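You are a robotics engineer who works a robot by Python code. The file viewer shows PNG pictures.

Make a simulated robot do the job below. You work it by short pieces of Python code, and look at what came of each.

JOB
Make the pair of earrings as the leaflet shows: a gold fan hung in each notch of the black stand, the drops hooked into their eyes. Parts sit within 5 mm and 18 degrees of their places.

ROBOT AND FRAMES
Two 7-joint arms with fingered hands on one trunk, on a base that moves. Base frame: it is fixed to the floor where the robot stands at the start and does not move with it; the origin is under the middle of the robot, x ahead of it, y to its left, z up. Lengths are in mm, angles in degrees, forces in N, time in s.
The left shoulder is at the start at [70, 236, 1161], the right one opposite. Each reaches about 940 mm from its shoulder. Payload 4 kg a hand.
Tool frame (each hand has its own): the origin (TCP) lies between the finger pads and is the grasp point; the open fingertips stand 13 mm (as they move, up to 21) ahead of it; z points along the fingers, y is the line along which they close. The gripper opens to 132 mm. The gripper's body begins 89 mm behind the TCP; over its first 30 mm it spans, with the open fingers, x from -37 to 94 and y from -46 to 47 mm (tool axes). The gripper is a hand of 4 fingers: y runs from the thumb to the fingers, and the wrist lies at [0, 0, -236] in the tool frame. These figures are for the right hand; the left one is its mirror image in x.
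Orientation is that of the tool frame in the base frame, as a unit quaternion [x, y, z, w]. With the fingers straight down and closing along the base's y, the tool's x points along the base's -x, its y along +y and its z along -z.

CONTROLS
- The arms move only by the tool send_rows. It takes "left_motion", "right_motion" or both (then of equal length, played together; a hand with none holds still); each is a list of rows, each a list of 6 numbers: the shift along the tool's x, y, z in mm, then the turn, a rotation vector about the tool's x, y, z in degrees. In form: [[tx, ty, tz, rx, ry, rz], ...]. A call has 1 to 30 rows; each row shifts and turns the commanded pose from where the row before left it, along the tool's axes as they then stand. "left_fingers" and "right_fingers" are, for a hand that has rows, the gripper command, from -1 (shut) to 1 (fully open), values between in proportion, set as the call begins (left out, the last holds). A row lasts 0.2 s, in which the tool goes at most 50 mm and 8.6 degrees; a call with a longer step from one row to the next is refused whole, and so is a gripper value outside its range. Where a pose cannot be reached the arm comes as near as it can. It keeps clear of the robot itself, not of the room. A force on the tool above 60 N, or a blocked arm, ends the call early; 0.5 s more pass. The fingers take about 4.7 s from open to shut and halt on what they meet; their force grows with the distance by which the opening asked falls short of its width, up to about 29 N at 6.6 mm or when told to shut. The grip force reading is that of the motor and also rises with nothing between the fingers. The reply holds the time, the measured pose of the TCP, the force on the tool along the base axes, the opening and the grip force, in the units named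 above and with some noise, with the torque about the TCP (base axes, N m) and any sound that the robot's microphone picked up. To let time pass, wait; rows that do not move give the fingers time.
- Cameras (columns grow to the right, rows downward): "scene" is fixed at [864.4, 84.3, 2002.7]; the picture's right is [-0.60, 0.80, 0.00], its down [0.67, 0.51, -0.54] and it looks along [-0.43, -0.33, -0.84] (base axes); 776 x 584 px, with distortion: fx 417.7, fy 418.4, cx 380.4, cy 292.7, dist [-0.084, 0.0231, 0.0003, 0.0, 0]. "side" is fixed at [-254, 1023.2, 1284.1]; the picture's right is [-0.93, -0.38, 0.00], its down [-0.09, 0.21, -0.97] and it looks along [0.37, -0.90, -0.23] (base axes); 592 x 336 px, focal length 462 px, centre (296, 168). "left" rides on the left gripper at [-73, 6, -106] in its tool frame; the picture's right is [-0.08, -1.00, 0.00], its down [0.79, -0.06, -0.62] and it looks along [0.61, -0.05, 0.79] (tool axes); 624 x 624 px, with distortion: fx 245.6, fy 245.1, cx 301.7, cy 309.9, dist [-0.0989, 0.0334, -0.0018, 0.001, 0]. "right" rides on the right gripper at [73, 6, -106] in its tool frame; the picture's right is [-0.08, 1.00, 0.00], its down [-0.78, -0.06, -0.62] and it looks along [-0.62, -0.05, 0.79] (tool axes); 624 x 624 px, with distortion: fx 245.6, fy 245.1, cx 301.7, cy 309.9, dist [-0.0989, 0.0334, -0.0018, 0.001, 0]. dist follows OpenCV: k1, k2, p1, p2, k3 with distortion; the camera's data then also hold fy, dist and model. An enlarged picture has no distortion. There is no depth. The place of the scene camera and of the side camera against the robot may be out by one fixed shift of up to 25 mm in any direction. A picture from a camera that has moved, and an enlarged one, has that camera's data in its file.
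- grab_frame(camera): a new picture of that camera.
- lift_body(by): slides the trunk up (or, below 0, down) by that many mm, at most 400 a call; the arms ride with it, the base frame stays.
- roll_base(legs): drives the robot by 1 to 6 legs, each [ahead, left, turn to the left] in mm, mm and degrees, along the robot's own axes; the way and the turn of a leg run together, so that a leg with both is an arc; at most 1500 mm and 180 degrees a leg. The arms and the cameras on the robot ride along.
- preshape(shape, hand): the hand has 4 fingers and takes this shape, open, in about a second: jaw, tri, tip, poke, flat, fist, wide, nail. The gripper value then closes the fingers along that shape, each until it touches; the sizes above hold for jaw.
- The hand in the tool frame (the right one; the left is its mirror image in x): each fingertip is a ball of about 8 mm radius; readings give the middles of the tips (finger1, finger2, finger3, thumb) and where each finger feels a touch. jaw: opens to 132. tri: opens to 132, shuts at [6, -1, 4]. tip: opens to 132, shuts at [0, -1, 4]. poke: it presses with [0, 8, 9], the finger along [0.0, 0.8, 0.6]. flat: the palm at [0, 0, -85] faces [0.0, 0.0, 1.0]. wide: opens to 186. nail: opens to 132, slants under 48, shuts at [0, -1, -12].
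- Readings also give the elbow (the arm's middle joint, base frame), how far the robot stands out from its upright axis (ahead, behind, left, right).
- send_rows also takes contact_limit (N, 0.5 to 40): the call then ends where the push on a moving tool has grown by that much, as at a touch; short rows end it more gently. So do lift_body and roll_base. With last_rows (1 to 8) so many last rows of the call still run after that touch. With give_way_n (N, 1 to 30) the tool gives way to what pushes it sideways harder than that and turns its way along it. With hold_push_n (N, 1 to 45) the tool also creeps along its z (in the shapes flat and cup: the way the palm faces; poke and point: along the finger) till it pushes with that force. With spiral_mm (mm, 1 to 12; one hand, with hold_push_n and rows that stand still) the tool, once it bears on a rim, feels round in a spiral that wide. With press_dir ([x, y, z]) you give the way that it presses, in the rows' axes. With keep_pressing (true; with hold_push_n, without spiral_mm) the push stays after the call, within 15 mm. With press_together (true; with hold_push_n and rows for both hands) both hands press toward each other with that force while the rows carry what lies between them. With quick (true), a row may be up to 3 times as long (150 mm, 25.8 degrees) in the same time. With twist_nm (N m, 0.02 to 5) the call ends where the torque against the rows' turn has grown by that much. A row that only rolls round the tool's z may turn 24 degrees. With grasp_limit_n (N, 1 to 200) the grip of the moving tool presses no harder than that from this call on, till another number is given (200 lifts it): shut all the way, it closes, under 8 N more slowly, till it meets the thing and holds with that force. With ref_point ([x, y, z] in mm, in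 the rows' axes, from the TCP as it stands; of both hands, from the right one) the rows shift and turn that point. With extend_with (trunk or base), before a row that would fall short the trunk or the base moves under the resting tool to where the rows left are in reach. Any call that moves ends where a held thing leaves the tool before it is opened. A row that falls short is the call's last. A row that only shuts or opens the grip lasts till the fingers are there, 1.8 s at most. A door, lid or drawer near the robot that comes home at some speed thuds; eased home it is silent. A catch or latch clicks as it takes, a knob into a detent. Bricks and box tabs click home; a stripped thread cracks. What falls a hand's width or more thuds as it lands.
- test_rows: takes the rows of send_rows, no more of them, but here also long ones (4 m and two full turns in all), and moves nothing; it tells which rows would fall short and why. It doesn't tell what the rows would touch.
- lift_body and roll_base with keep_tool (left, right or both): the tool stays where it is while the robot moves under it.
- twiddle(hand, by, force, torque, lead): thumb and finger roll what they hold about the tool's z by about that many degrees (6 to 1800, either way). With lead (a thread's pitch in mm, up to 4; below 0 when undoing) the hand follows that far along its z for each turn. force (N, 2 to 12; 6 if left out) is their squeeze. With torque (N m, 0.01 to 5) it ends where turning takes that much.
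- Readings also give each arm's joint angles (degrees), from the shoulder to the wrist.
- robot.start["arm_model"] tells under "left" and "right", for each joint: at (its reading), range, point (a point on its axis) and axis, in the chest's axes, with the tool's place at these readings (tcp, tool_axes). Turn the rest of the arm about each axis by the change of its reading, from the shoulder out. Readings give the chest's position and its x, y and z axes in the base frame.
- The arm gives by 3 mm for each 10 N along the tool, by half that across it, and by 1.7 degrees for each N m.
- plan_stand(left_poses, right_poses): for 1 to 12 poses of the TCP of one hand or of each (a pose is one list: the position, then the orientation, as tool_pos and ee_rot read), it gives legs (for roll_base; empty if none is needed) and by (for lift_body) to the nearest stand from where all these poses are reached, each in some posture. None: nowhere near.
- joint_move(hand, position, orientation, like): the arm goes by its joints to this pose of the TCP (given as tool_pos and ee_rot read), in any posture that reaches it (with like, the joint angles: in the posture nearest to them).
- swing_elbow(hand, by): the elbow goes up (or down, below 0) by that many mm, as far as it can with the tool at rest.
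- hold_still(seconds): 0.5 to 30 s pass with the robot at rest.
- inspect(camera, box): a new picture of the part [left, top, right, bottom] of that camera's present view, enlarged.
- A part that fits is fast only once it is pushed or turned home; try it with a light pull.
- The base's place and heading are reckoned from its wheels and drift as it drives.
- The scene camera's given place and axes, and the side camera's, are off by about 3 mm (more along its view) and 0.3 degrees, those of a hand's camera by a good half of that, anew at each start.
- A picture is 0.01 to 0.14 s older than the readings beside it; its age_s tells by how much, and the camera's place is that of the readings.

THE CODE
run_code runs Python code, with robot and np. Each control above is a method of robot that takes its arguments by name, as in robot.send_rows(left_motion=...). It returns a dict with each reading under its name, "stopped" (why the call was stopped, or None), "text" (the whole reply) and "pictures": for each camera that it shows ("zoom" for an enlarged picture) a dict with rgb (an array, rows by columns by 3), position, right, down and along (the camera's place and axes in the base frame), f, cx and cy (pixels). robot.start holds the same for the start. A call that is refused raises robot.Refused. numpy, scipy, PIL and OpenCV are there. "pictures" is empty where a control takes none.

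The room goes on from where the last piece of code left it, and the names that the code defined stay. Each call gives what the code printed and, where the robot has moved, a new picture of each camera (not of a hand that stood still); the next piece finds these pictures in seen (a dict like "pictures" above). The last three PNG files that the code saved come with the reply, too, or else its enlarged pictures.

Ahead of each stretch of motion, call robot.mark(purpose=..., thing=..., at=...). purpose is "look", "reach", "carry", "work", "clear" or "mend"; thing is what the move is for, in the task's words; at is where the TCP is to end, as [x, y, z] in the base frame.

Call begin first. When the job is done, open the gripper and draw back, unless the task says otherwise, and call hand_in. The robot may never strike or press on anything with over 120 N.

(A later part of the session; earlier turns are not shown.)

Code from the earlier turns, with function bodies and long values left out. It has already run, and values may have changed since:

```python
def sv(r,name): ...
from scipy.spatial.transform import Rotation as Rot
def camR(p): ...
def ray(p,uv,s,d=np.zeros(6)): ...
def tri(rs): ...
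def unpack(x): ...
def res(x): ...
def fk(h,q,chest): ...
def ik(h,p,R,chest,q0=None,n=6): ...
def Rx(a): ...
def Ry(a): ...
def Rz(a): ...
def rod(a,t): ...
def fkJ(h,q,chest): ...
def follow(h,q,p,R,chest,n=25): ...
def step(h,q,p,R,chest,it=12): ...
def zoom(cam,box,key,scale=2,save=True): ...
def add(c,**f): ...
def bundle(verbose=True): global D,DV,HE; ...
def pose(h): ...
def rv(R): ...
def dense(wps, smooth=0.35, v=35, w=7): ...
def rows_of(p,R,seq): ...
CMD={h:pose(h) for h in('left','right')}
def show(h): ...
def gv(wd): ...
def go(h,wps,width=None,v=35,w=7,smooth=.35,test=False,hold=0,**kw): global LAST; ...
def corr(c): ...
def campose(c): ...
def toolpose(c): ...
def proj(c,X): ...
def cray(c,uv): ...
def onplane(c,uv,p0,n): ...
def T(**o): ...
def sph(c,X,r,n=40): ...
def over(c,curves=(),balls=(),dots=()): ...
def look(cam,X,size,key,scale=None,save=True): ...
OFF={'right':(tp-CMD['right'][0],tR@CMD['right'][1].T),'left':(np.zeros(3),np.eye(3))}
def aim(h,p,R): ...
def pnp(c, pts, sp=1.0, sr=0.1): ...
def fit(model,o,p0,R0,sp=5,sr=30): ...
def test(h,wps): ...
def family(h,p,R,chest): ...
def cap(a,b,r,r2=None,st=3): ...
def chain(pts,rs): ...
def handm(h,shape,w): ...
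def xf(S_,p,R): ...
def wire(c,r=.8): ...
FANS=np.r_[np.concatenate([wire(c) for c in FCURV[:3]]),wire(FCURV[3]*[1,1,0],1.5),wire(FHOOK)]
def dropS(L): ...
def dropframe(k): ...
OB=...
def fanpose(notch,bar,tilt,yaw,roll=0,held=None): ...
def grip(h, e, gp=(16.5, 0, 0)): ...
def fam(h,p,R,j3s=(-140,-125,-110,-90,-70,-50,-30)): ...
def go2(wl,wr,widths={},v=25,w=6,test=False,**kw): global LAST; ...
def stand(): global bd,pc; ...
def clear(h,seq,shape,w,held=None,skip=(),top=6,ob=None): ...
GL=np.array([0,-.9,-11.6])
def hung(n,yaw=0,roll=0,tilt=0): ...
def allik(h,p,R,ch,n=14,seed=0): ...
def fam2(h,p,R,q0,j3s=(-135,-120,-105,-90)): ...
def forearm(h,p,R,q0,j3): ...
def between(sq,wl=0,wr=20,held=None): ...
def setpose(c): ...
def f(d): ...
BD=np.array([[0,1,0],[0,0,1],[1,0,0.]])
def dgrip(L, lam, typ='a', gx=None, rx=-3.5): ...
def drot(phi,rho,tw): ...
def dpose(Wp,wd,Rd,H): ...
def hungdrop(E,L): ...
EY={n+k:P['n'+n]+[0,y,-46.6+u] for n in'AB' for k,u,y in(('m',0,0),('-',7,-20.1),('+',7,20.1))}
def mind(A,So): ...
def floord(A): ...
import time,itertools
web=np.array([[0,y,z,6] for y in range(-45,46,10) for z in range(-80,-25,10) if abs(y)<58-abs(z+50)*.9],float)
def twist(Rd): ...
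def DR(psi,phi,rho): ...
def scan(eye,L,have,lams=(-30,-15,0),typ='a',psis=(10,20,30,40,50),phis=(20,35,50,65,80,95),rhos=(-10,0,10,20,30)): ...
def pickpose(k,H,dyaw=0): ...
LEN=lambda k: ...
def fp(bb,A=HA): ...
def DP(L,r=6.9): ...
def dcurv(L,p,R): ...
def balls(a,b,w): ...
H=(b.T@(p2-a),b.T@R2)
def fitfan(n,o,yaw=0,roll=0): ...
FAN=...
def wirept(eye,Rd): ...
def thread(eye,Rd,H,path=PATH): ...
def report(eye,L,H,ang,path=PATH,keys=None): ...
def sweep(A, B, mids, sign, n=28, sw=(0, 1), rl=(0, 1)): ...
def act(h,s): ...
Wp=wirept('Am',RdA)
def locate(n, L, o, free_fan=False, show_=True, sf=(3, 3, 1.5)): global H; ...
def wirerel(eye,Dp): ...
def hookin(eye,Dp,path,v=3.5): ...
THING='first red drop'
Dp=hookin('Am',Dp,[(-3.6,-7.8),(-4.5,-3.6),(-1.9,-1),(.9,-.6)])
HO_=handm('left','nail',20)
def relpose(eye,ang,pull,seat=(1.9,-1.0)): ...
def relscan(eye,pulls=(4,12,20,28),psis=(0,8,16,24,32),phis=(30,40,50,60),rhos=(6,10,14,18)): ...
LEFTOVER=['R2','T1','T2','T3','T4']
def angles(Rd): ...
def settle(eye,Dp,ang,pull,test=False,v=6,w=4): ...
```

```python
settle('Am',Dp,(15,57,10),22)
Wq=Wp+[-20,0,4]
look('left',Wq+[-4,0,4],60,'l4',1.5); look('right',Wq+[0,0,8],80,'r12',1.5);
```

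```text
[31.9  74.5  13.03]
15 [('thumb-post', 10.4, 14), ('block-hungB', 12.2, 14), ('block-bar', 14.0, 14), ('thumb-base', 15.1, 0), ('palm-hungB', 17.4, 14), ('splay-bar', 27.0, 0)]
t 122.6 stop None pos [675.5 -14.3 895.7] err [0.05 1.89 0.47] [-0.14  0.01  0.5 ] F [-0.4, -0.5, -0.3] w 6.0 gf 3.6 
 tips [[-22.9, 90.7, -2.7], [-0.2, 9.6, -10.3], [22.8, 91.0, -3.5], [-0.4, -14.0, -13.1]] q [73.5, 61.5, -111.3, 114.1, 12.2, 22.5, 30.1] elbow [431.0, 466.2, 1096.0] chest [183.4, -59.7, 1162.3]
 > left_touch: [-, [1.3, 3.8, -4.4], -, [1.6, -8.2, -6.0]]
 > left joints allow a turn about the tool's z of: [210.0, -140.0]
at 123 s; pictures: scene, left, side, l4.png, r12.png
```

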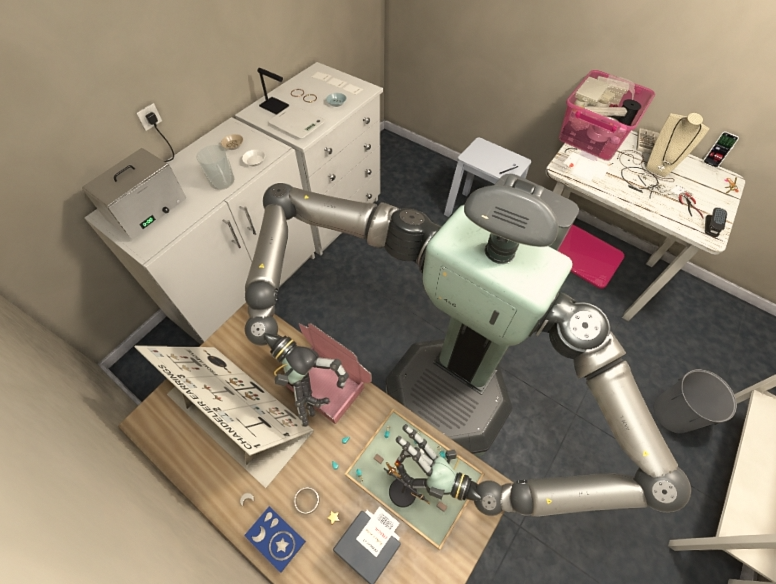

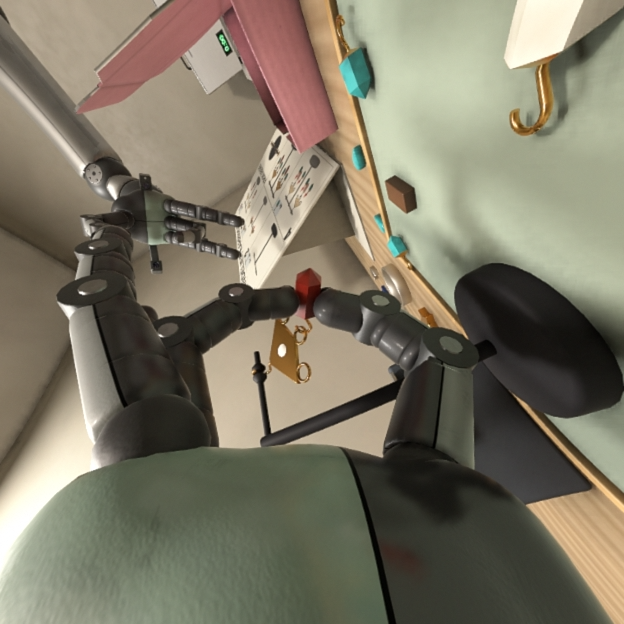

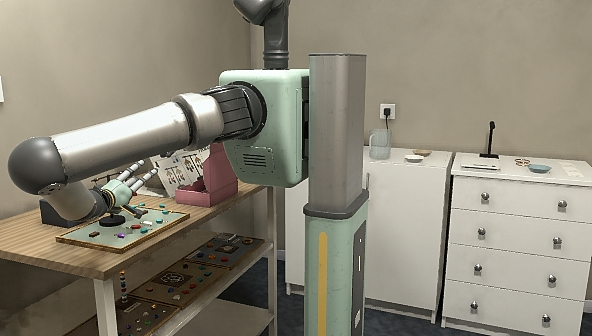

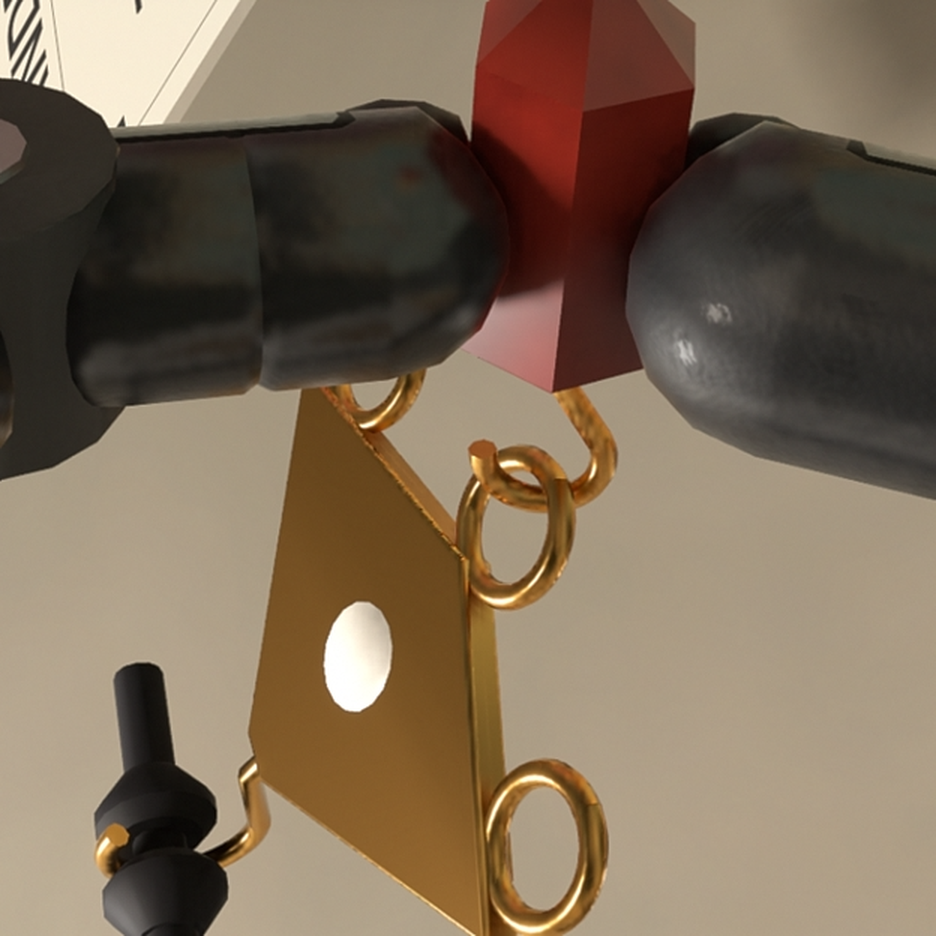

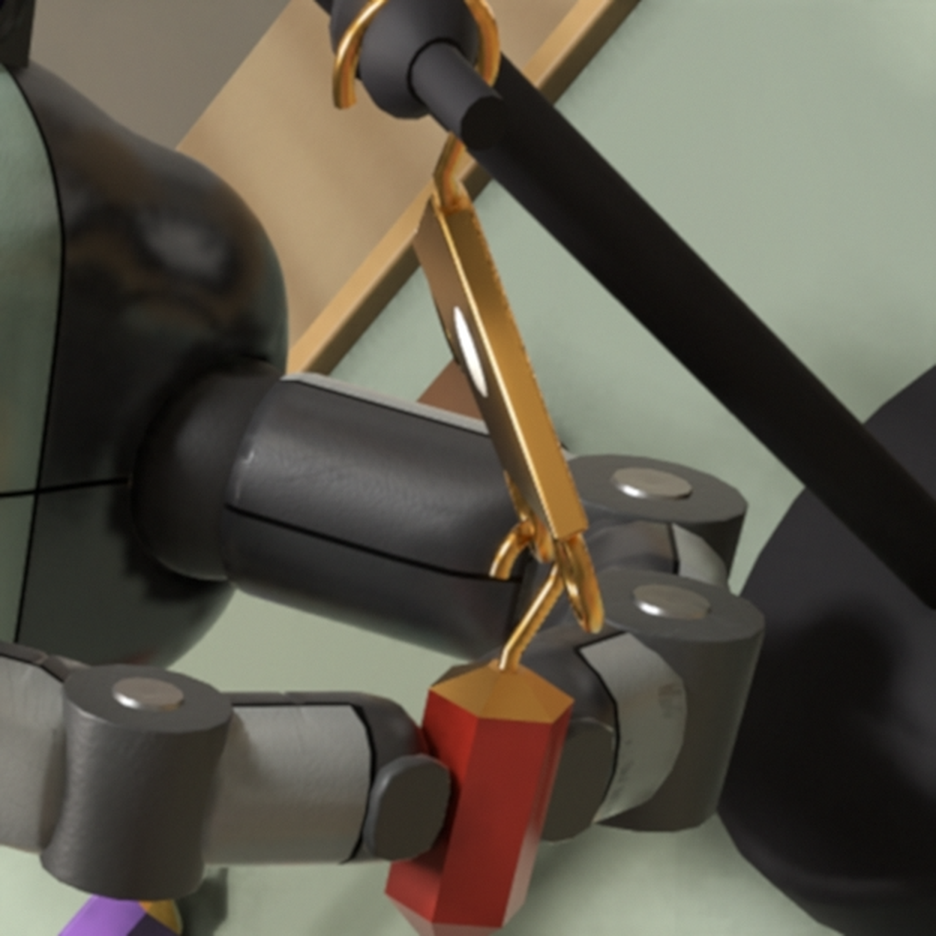

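```python
robot.mark(purpose='clear',thing=THING,at=[float(x) for x in (CMD['left'][0]+[-30,20,0]).round()])
go('left',[],width=21,hold=4,grasp_limit_n=3)
look('left',Wp+[-12,0,0],80,'l4',1.5); look('right',Wp+[-10,0,0],90,'r12',1.5);
```

```text
t 124.6 stop None pos [675.5 -14.4 895.7] err [0.05 1.79 0.47] [-0.14  0.01  0.5 ] F [0.5, 0.0, 0.8] w 20.3 gf 0.2 
 tips [[-23.3, 98.2, -8.1], [0.5, 18.2, -9.4], [23.4, 102.4, -12.1], [0.1, -19.8, -13.1]] q [73.5, 61.5, -111.3, 114.1, 12.2, 22.5, 30.2] elbow [431.0, 466.2, 1096.0] chest [183.4, -59.7, 1162.3]
 > left_mean force: [-0.17, -0.03, -0.02]
 > right_mean force: [-0.03, -0.03, 0.04]
 > left joints allow a turn about the tool's z of: [210.0, -140.0]
at 125 s; pictures: scene, left, side, l4.png, r12.png
```

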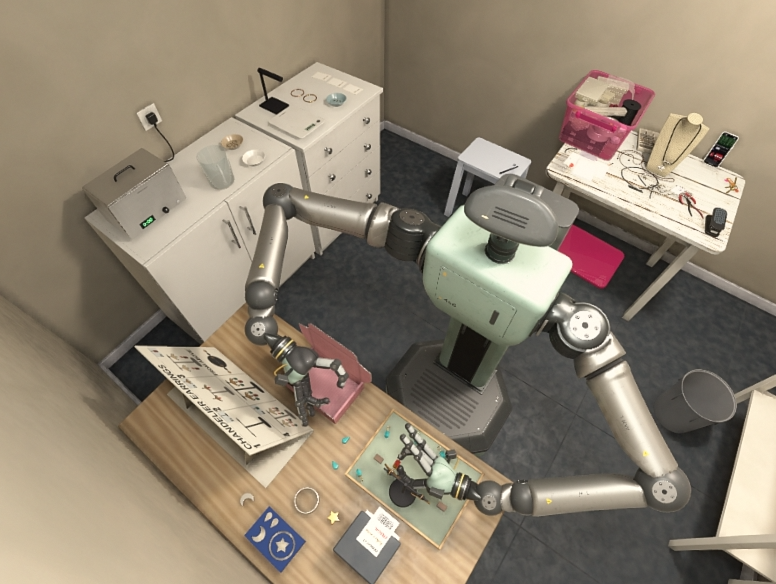

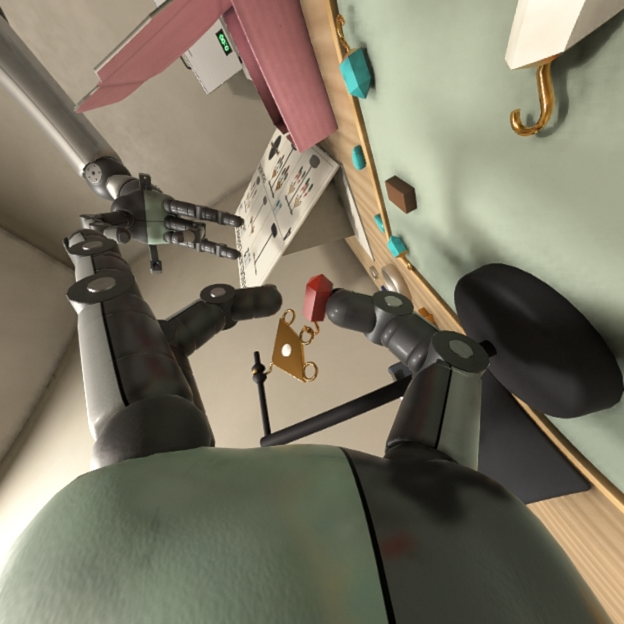

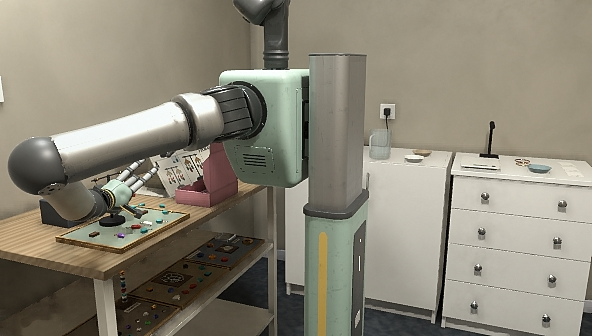

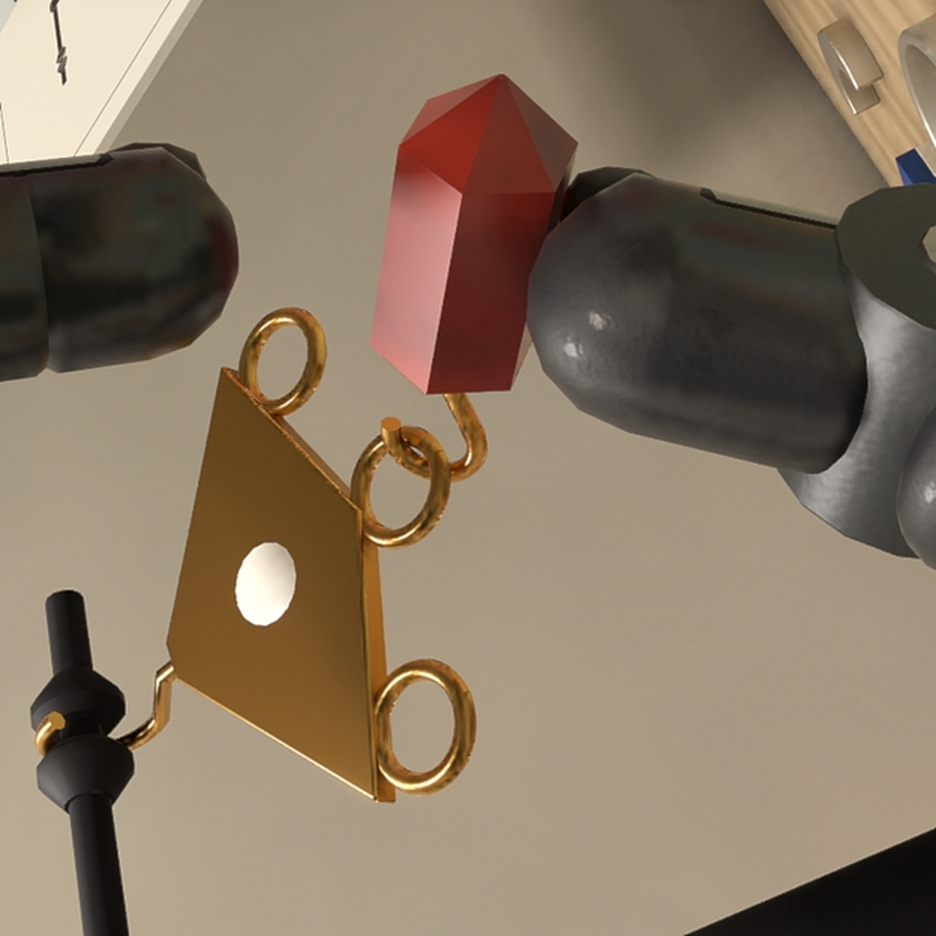

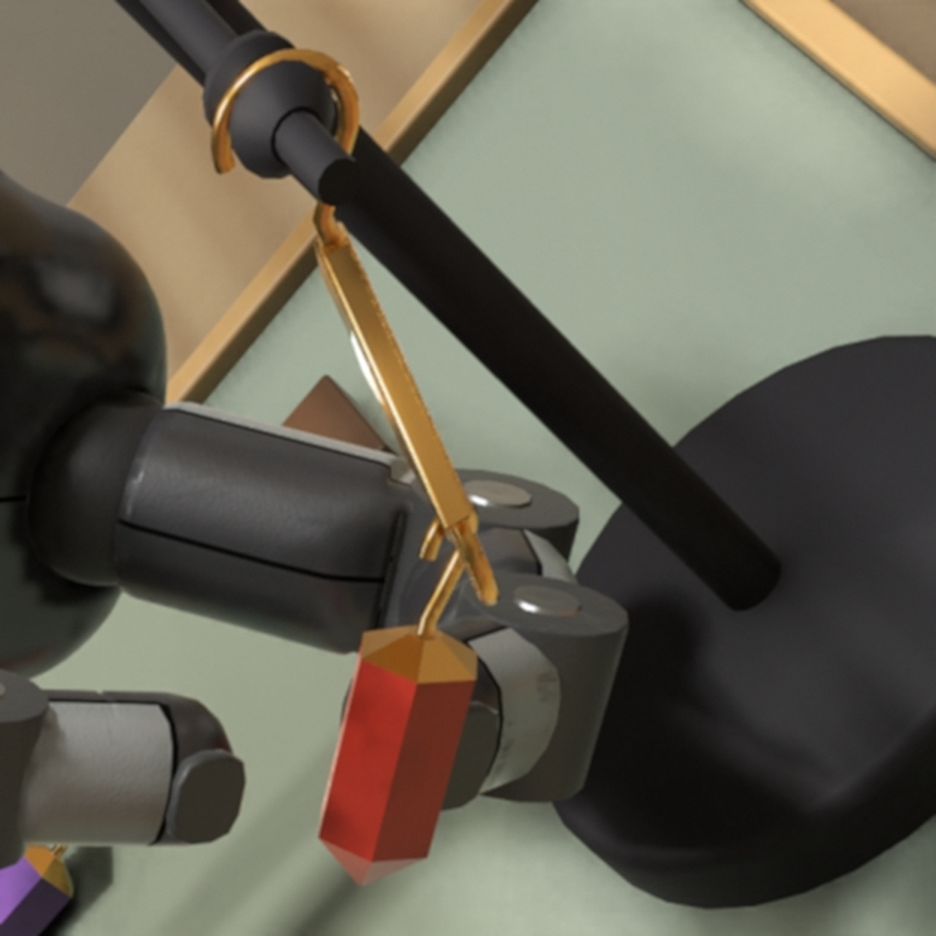

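```python
c0=CMD['left']
wl=[(c0[0]+[-3,-3,-10],c0[1]),(c0[0]+[-32,-3,-11],c0[1])]
sq=[act('left',s) for s in dense([c0]+wl,v=3)]; clear('left',sq,'nail',21)
A_=np.concatenate(list(handm('left','nail',21).values())); So=np.concatenate([v for k,v in OB.items() if k!='hungA'])
if min(mind(xf(A_,*s),So) for s in sq)>3:
    go('left',wl,v=7)
    look('left',Wp+[0,0,0],90,'l4',1.5); look('right',Wp+[0,0,0],90,'r12',1.5); look('scene',Wp,70,'s6',1.5)
```

```text
15 [('thumb-base', 4.7, 5), ('thumb-post', 8.8, 0), ('block-hungB', 11.7, 2), ('block-bar', 14.8, 0), ('palm-hungB', 18.1, 0), ('thumb-floor', 19.3, 14)]
t 126.5 stop None pos [645.1 -17.8 886.1] err [1.65 1.39 1.87] [-0.14  0.01  0.5 ] F [0.2, -0.2, -0.3] w 20.4 gf 0.2 
 tips [[-23.3, 98.2, -8.1], [0.5, 18.2, -9.4], [23.4, 102.4, -12.1], [0.1, -19.8, -13.1]] q [72.4, 63.3, -114.1, 118.3, 13.8, 20.4, 26.7] elbow [419.5, 471.7, 1095.7] chest [183.3, -59.7, 1161.9]
 > left joints allow a turn about the tool's z of: [200.0, -150.0]
at 128 s; pictures: scene, left, side, l4.png, r12.png, s6.png
```

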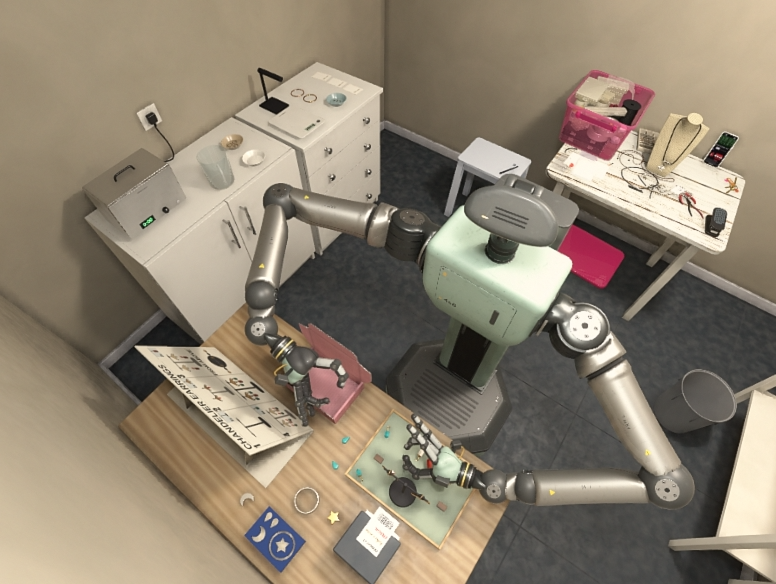

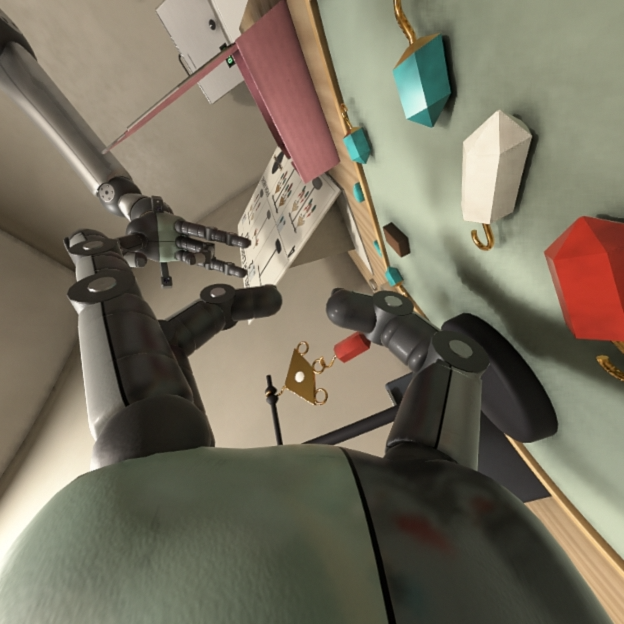

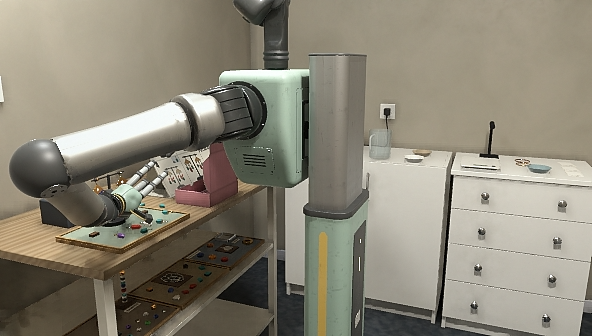

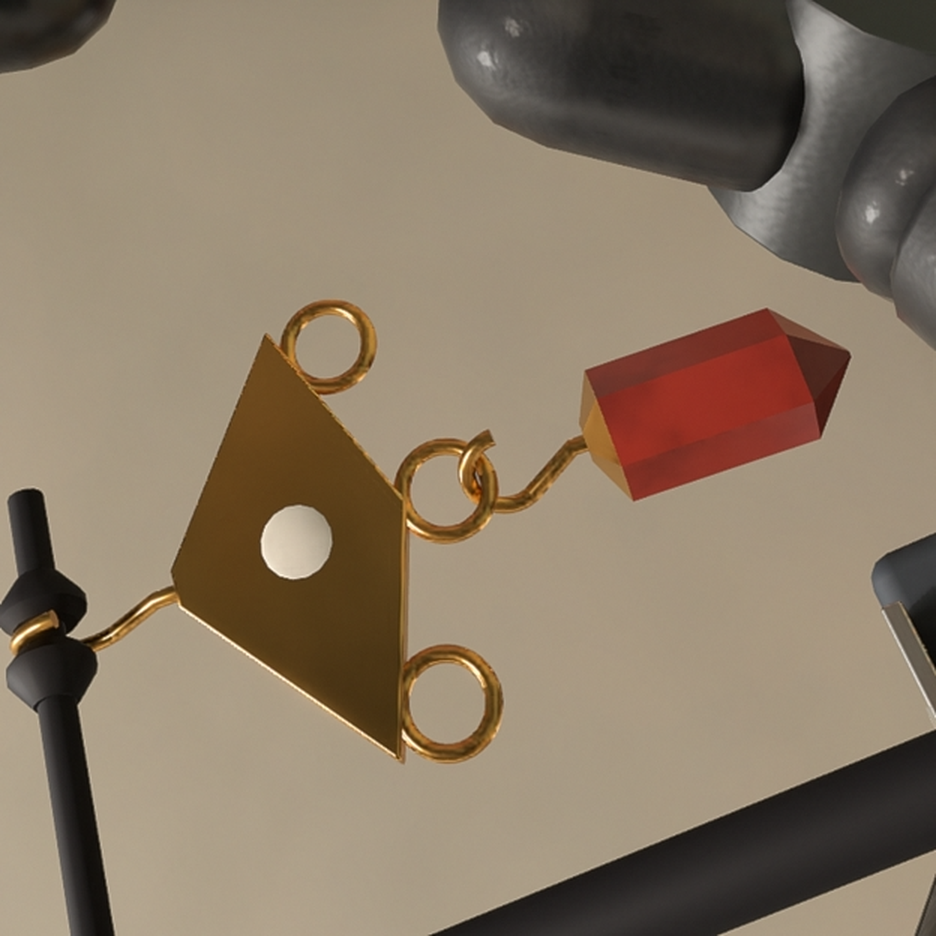

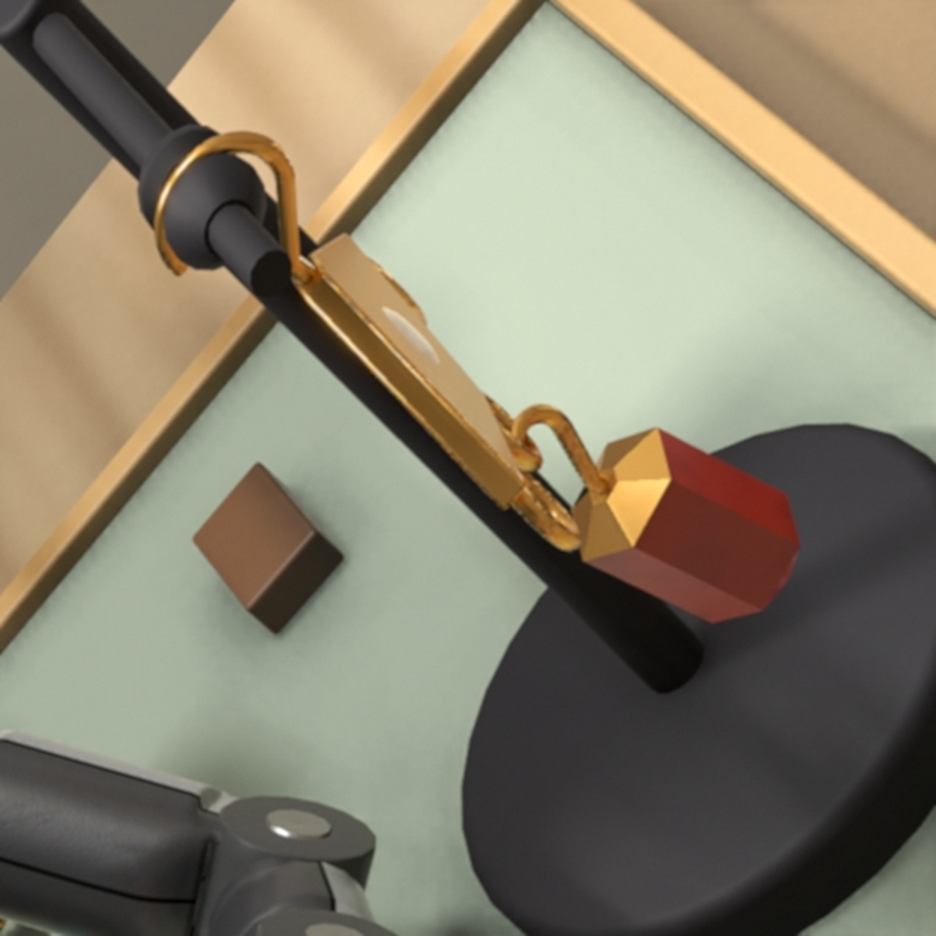

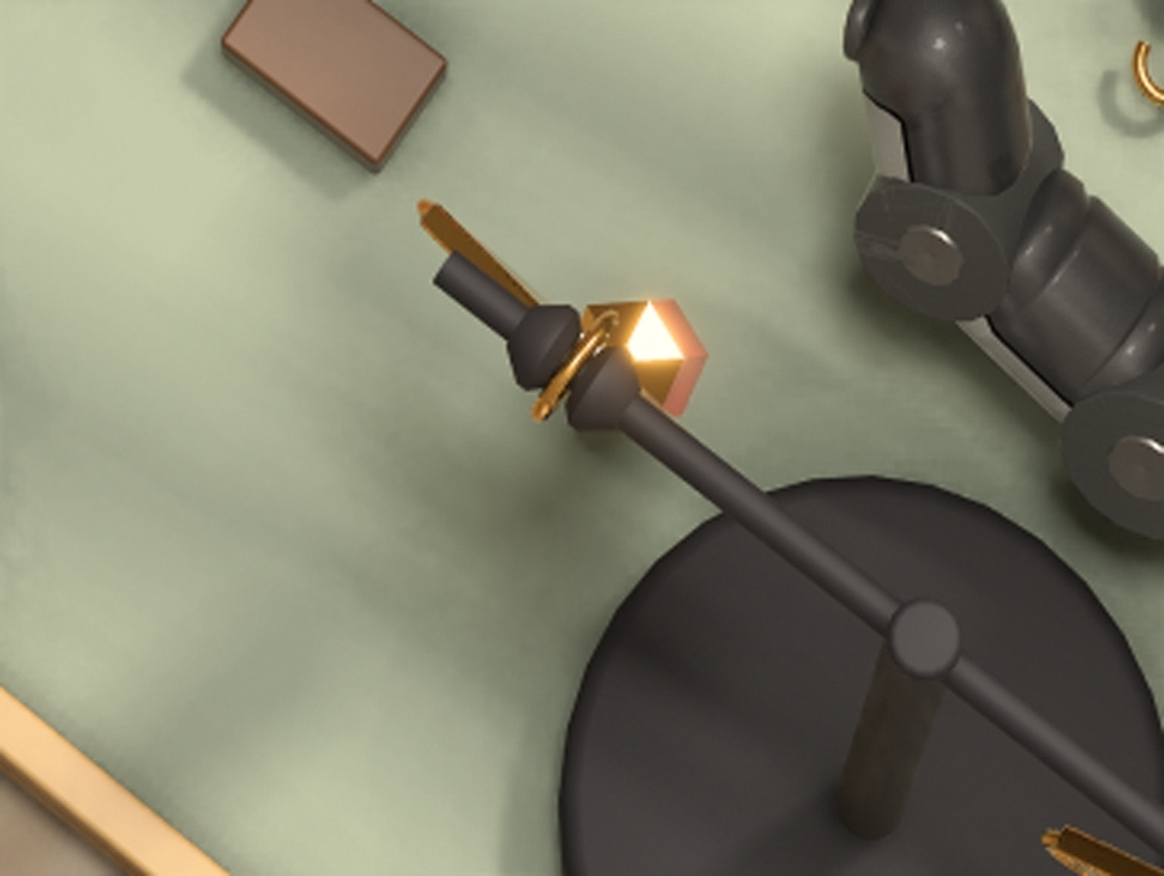

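```python
time.sleep(2)
look('left',Wp+[0,0,0],90,'l4',1.5); look('right',Wp+[0,0,0],90,'r12',1.5); look('scene',Wp,70,'s6',1.5);
```

```text
at 131 s; pictures: l4.png, r12.png, s6.png
```

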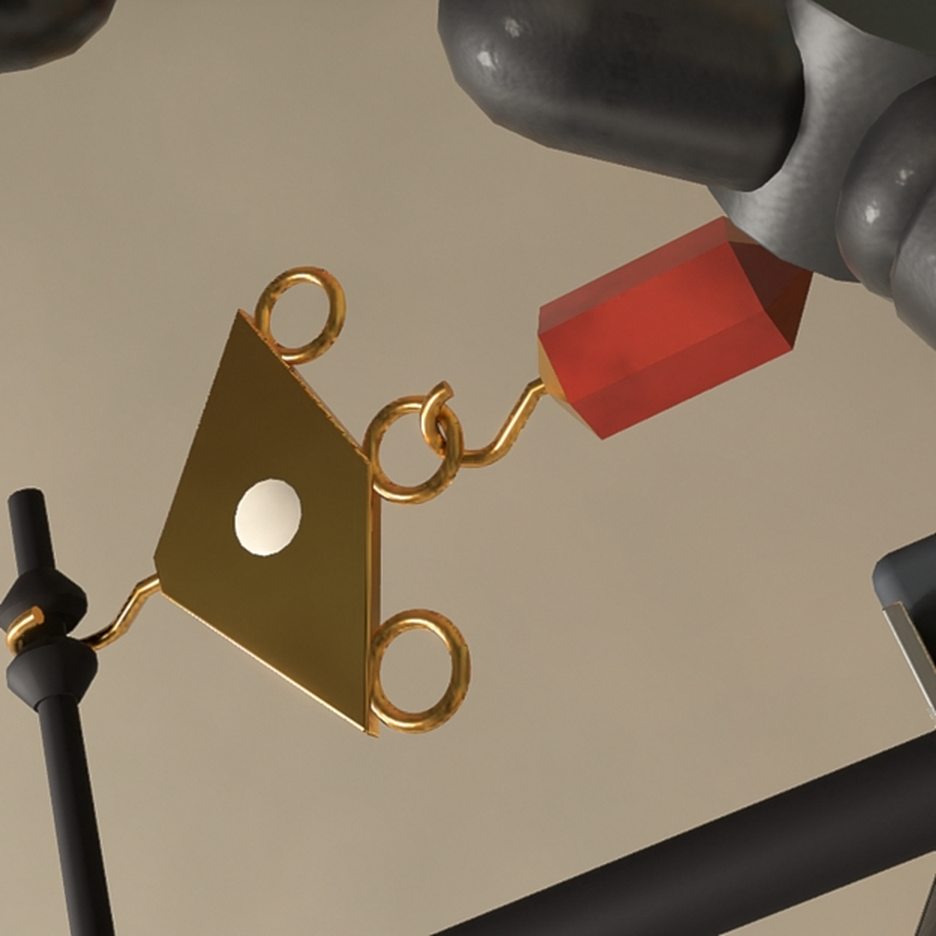

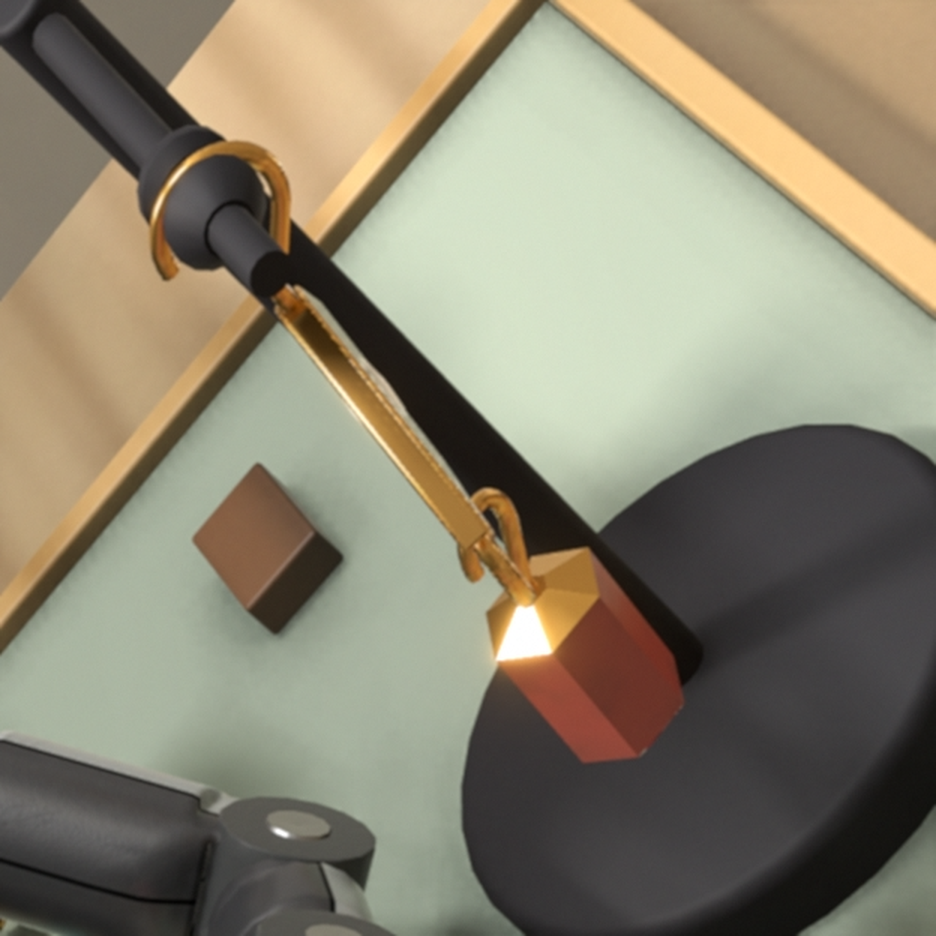

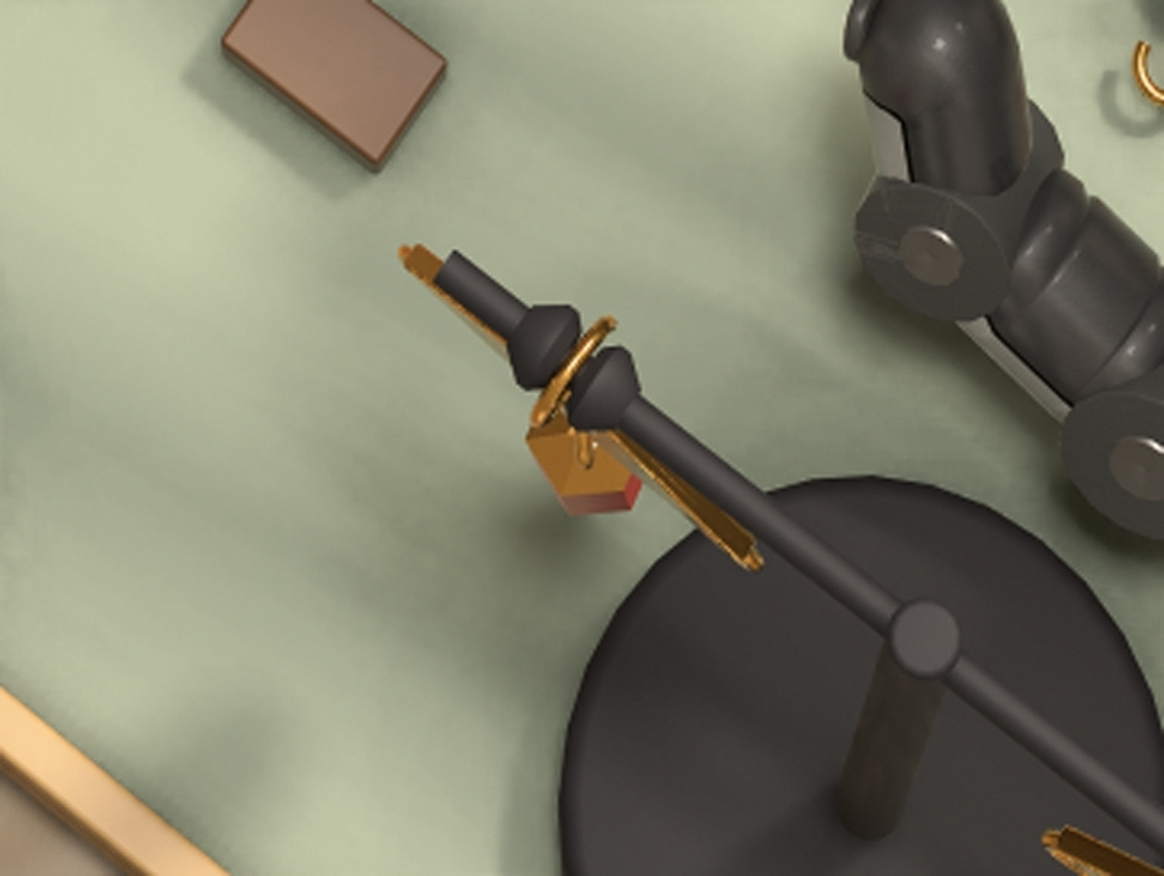

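```python
setpose('l4')
oL=dict(end=(448,387),neck=(537,385),arb=(540,306),art=(539,333),at=(571,396),alt=(603,438),brb=(723,217),brt=(730,242),bt=(762,310),blt=(793,348))
p2,R2=fit(DP(29),{'l4':oL},EY['Am']-[0,0,16.4],Rz(45)@BD); print(p2,twist(R2))
OB['hungAm']=hungdrop(EY['Am'],29); FAN['A']=hung('nA',-4,0,1); OB['hungA']=xf(FANS,*FAN['A'])
H1=dgrip(29,0,gx=-14,rx=-2.5); pp=pickpose('R2',H1); gw=pp[0]+pp[1]@GL
A0=act('left',CMD['left']); hv=(pp[0]+[0,0,22],pp[1])
wl=sweep(A0,hv,[(.3,[622,0,905]),(.7,[608,45,885])],-1,rl=(0,.9),sw=(0,.85))
sq=go('left',[aim('left',*w) for w in wl],v=22,w=8.4,test=True); clear('left',[act('left',s) for s in sq],'nail',21,top=8)
clear('left',[pp],'nail',20.5,skip=('R2',))
```

```text
fit res mm [-0.1 -0.  -0.4  0.3  0.4 -0.1  0.2 -0.1  0.   0.3  0.  -0.2  0.1 -0.1 -0.2 -0.1  0.1 -0.1 -0.2  0.1]
[711.06  -8.92 891.76] (np.float64(41.25477756870941), np.float64(5.89340090418892))
swing 80 roll -54
14 every row is in reach
left fingertips at the last pose, as now bent (base frame): [[660.0, -47.0, 849.0], [629.0, 35.0, 844.0], [697.0, -19.0, 849.0], [606.0, 66.0, 845.0]]
14 [('splay-hungAm', 11.4, 12), ('thumb-R2', 15.4, 13), ('splay-base', 16.1, 13), ('fing-R2', 17.0, 13), ('thumb-T3', 18.1, 13), ('fing-W', 19.8, 13), ('splay-floor', 20.4, 13), ('thumb-floor', 21.8, 13)]
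1 [('splay-floor', -1.6, 0), ('thumb-floor', -0.1, 0), ('fing-floor', 1.1, 0), ('fing-W', 1.9, 0), ('thumb-T3', 3.9, 0), ('splay-base', 8.1, 0)]
at 131 s; pictures: scene, side
```

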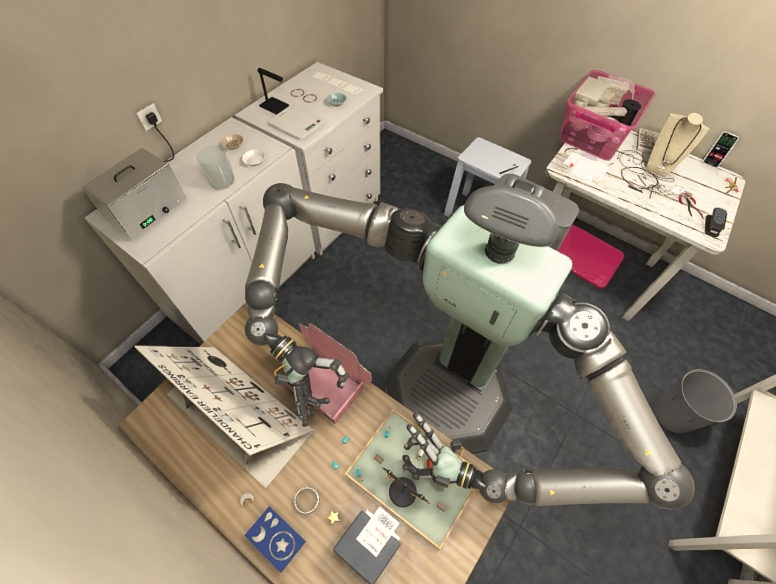

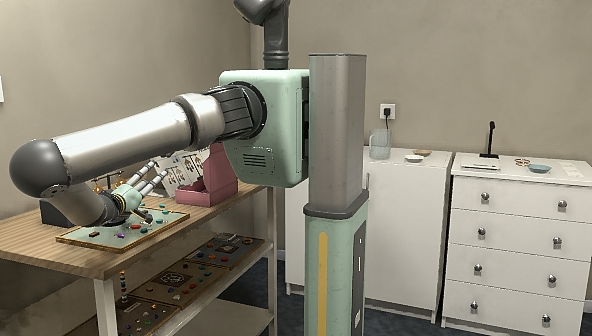

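```python
H1=dgrip(29,0,gx=-12.5,rx=-3); pp=pickpose('R2',H1); gw=pp[0]+pp[1]@GL; hv=(pp[0]+[0,0,21],pp[1])
OFF['left']=(np.array([-1.2,0,2.2]),np.eye(3)); A0=act('left',CMD['left'])
wl=sweep(A0,hv,[(.3,[622,0,905]),(.7,[606,47,882])],-1,rl=(0,.9),sw=(0,.85))
THING='second red drop'; robot.mark(purpose='reach',thing=THING,at=[float(v) for v in pp[0].round()])
go('left',[aim('left',*w) for w in wl],v=22,w=8)
look('left',gw+[0,0,6],90,'l4',2); look('side',gw+[0,0,8],70,'d9',2); look('right',Wp,90,'r12',1.5);
```

```text
swing 79 roll -54
t 134.2 stop None pos [620.8  52.2 830.9] err [2.72 0.37 0.26] [-0.2   0.19  0.31] F [-0.7, 0.8, 0.3] w 20.4 gf 0.1 
 tips [[-23.4, 103.3, -12.1], [0.5, 18.2, -9.4], [23.4, 102.4, -12.1], [0.6, -20.6, -13.0]] q [106.8, 30.5, -113.9, 120.6, -67.1, 3.3, 124.3] elbow [555.2, 329.3, 1240.5] chest [184.8, -61.7, 1161.5]
 > left joints allow a turn about the tool's z of: [300.0, -50.0]
at 134 s; pictures: scene, left, side, l4.png, d9.png, r12.png
```

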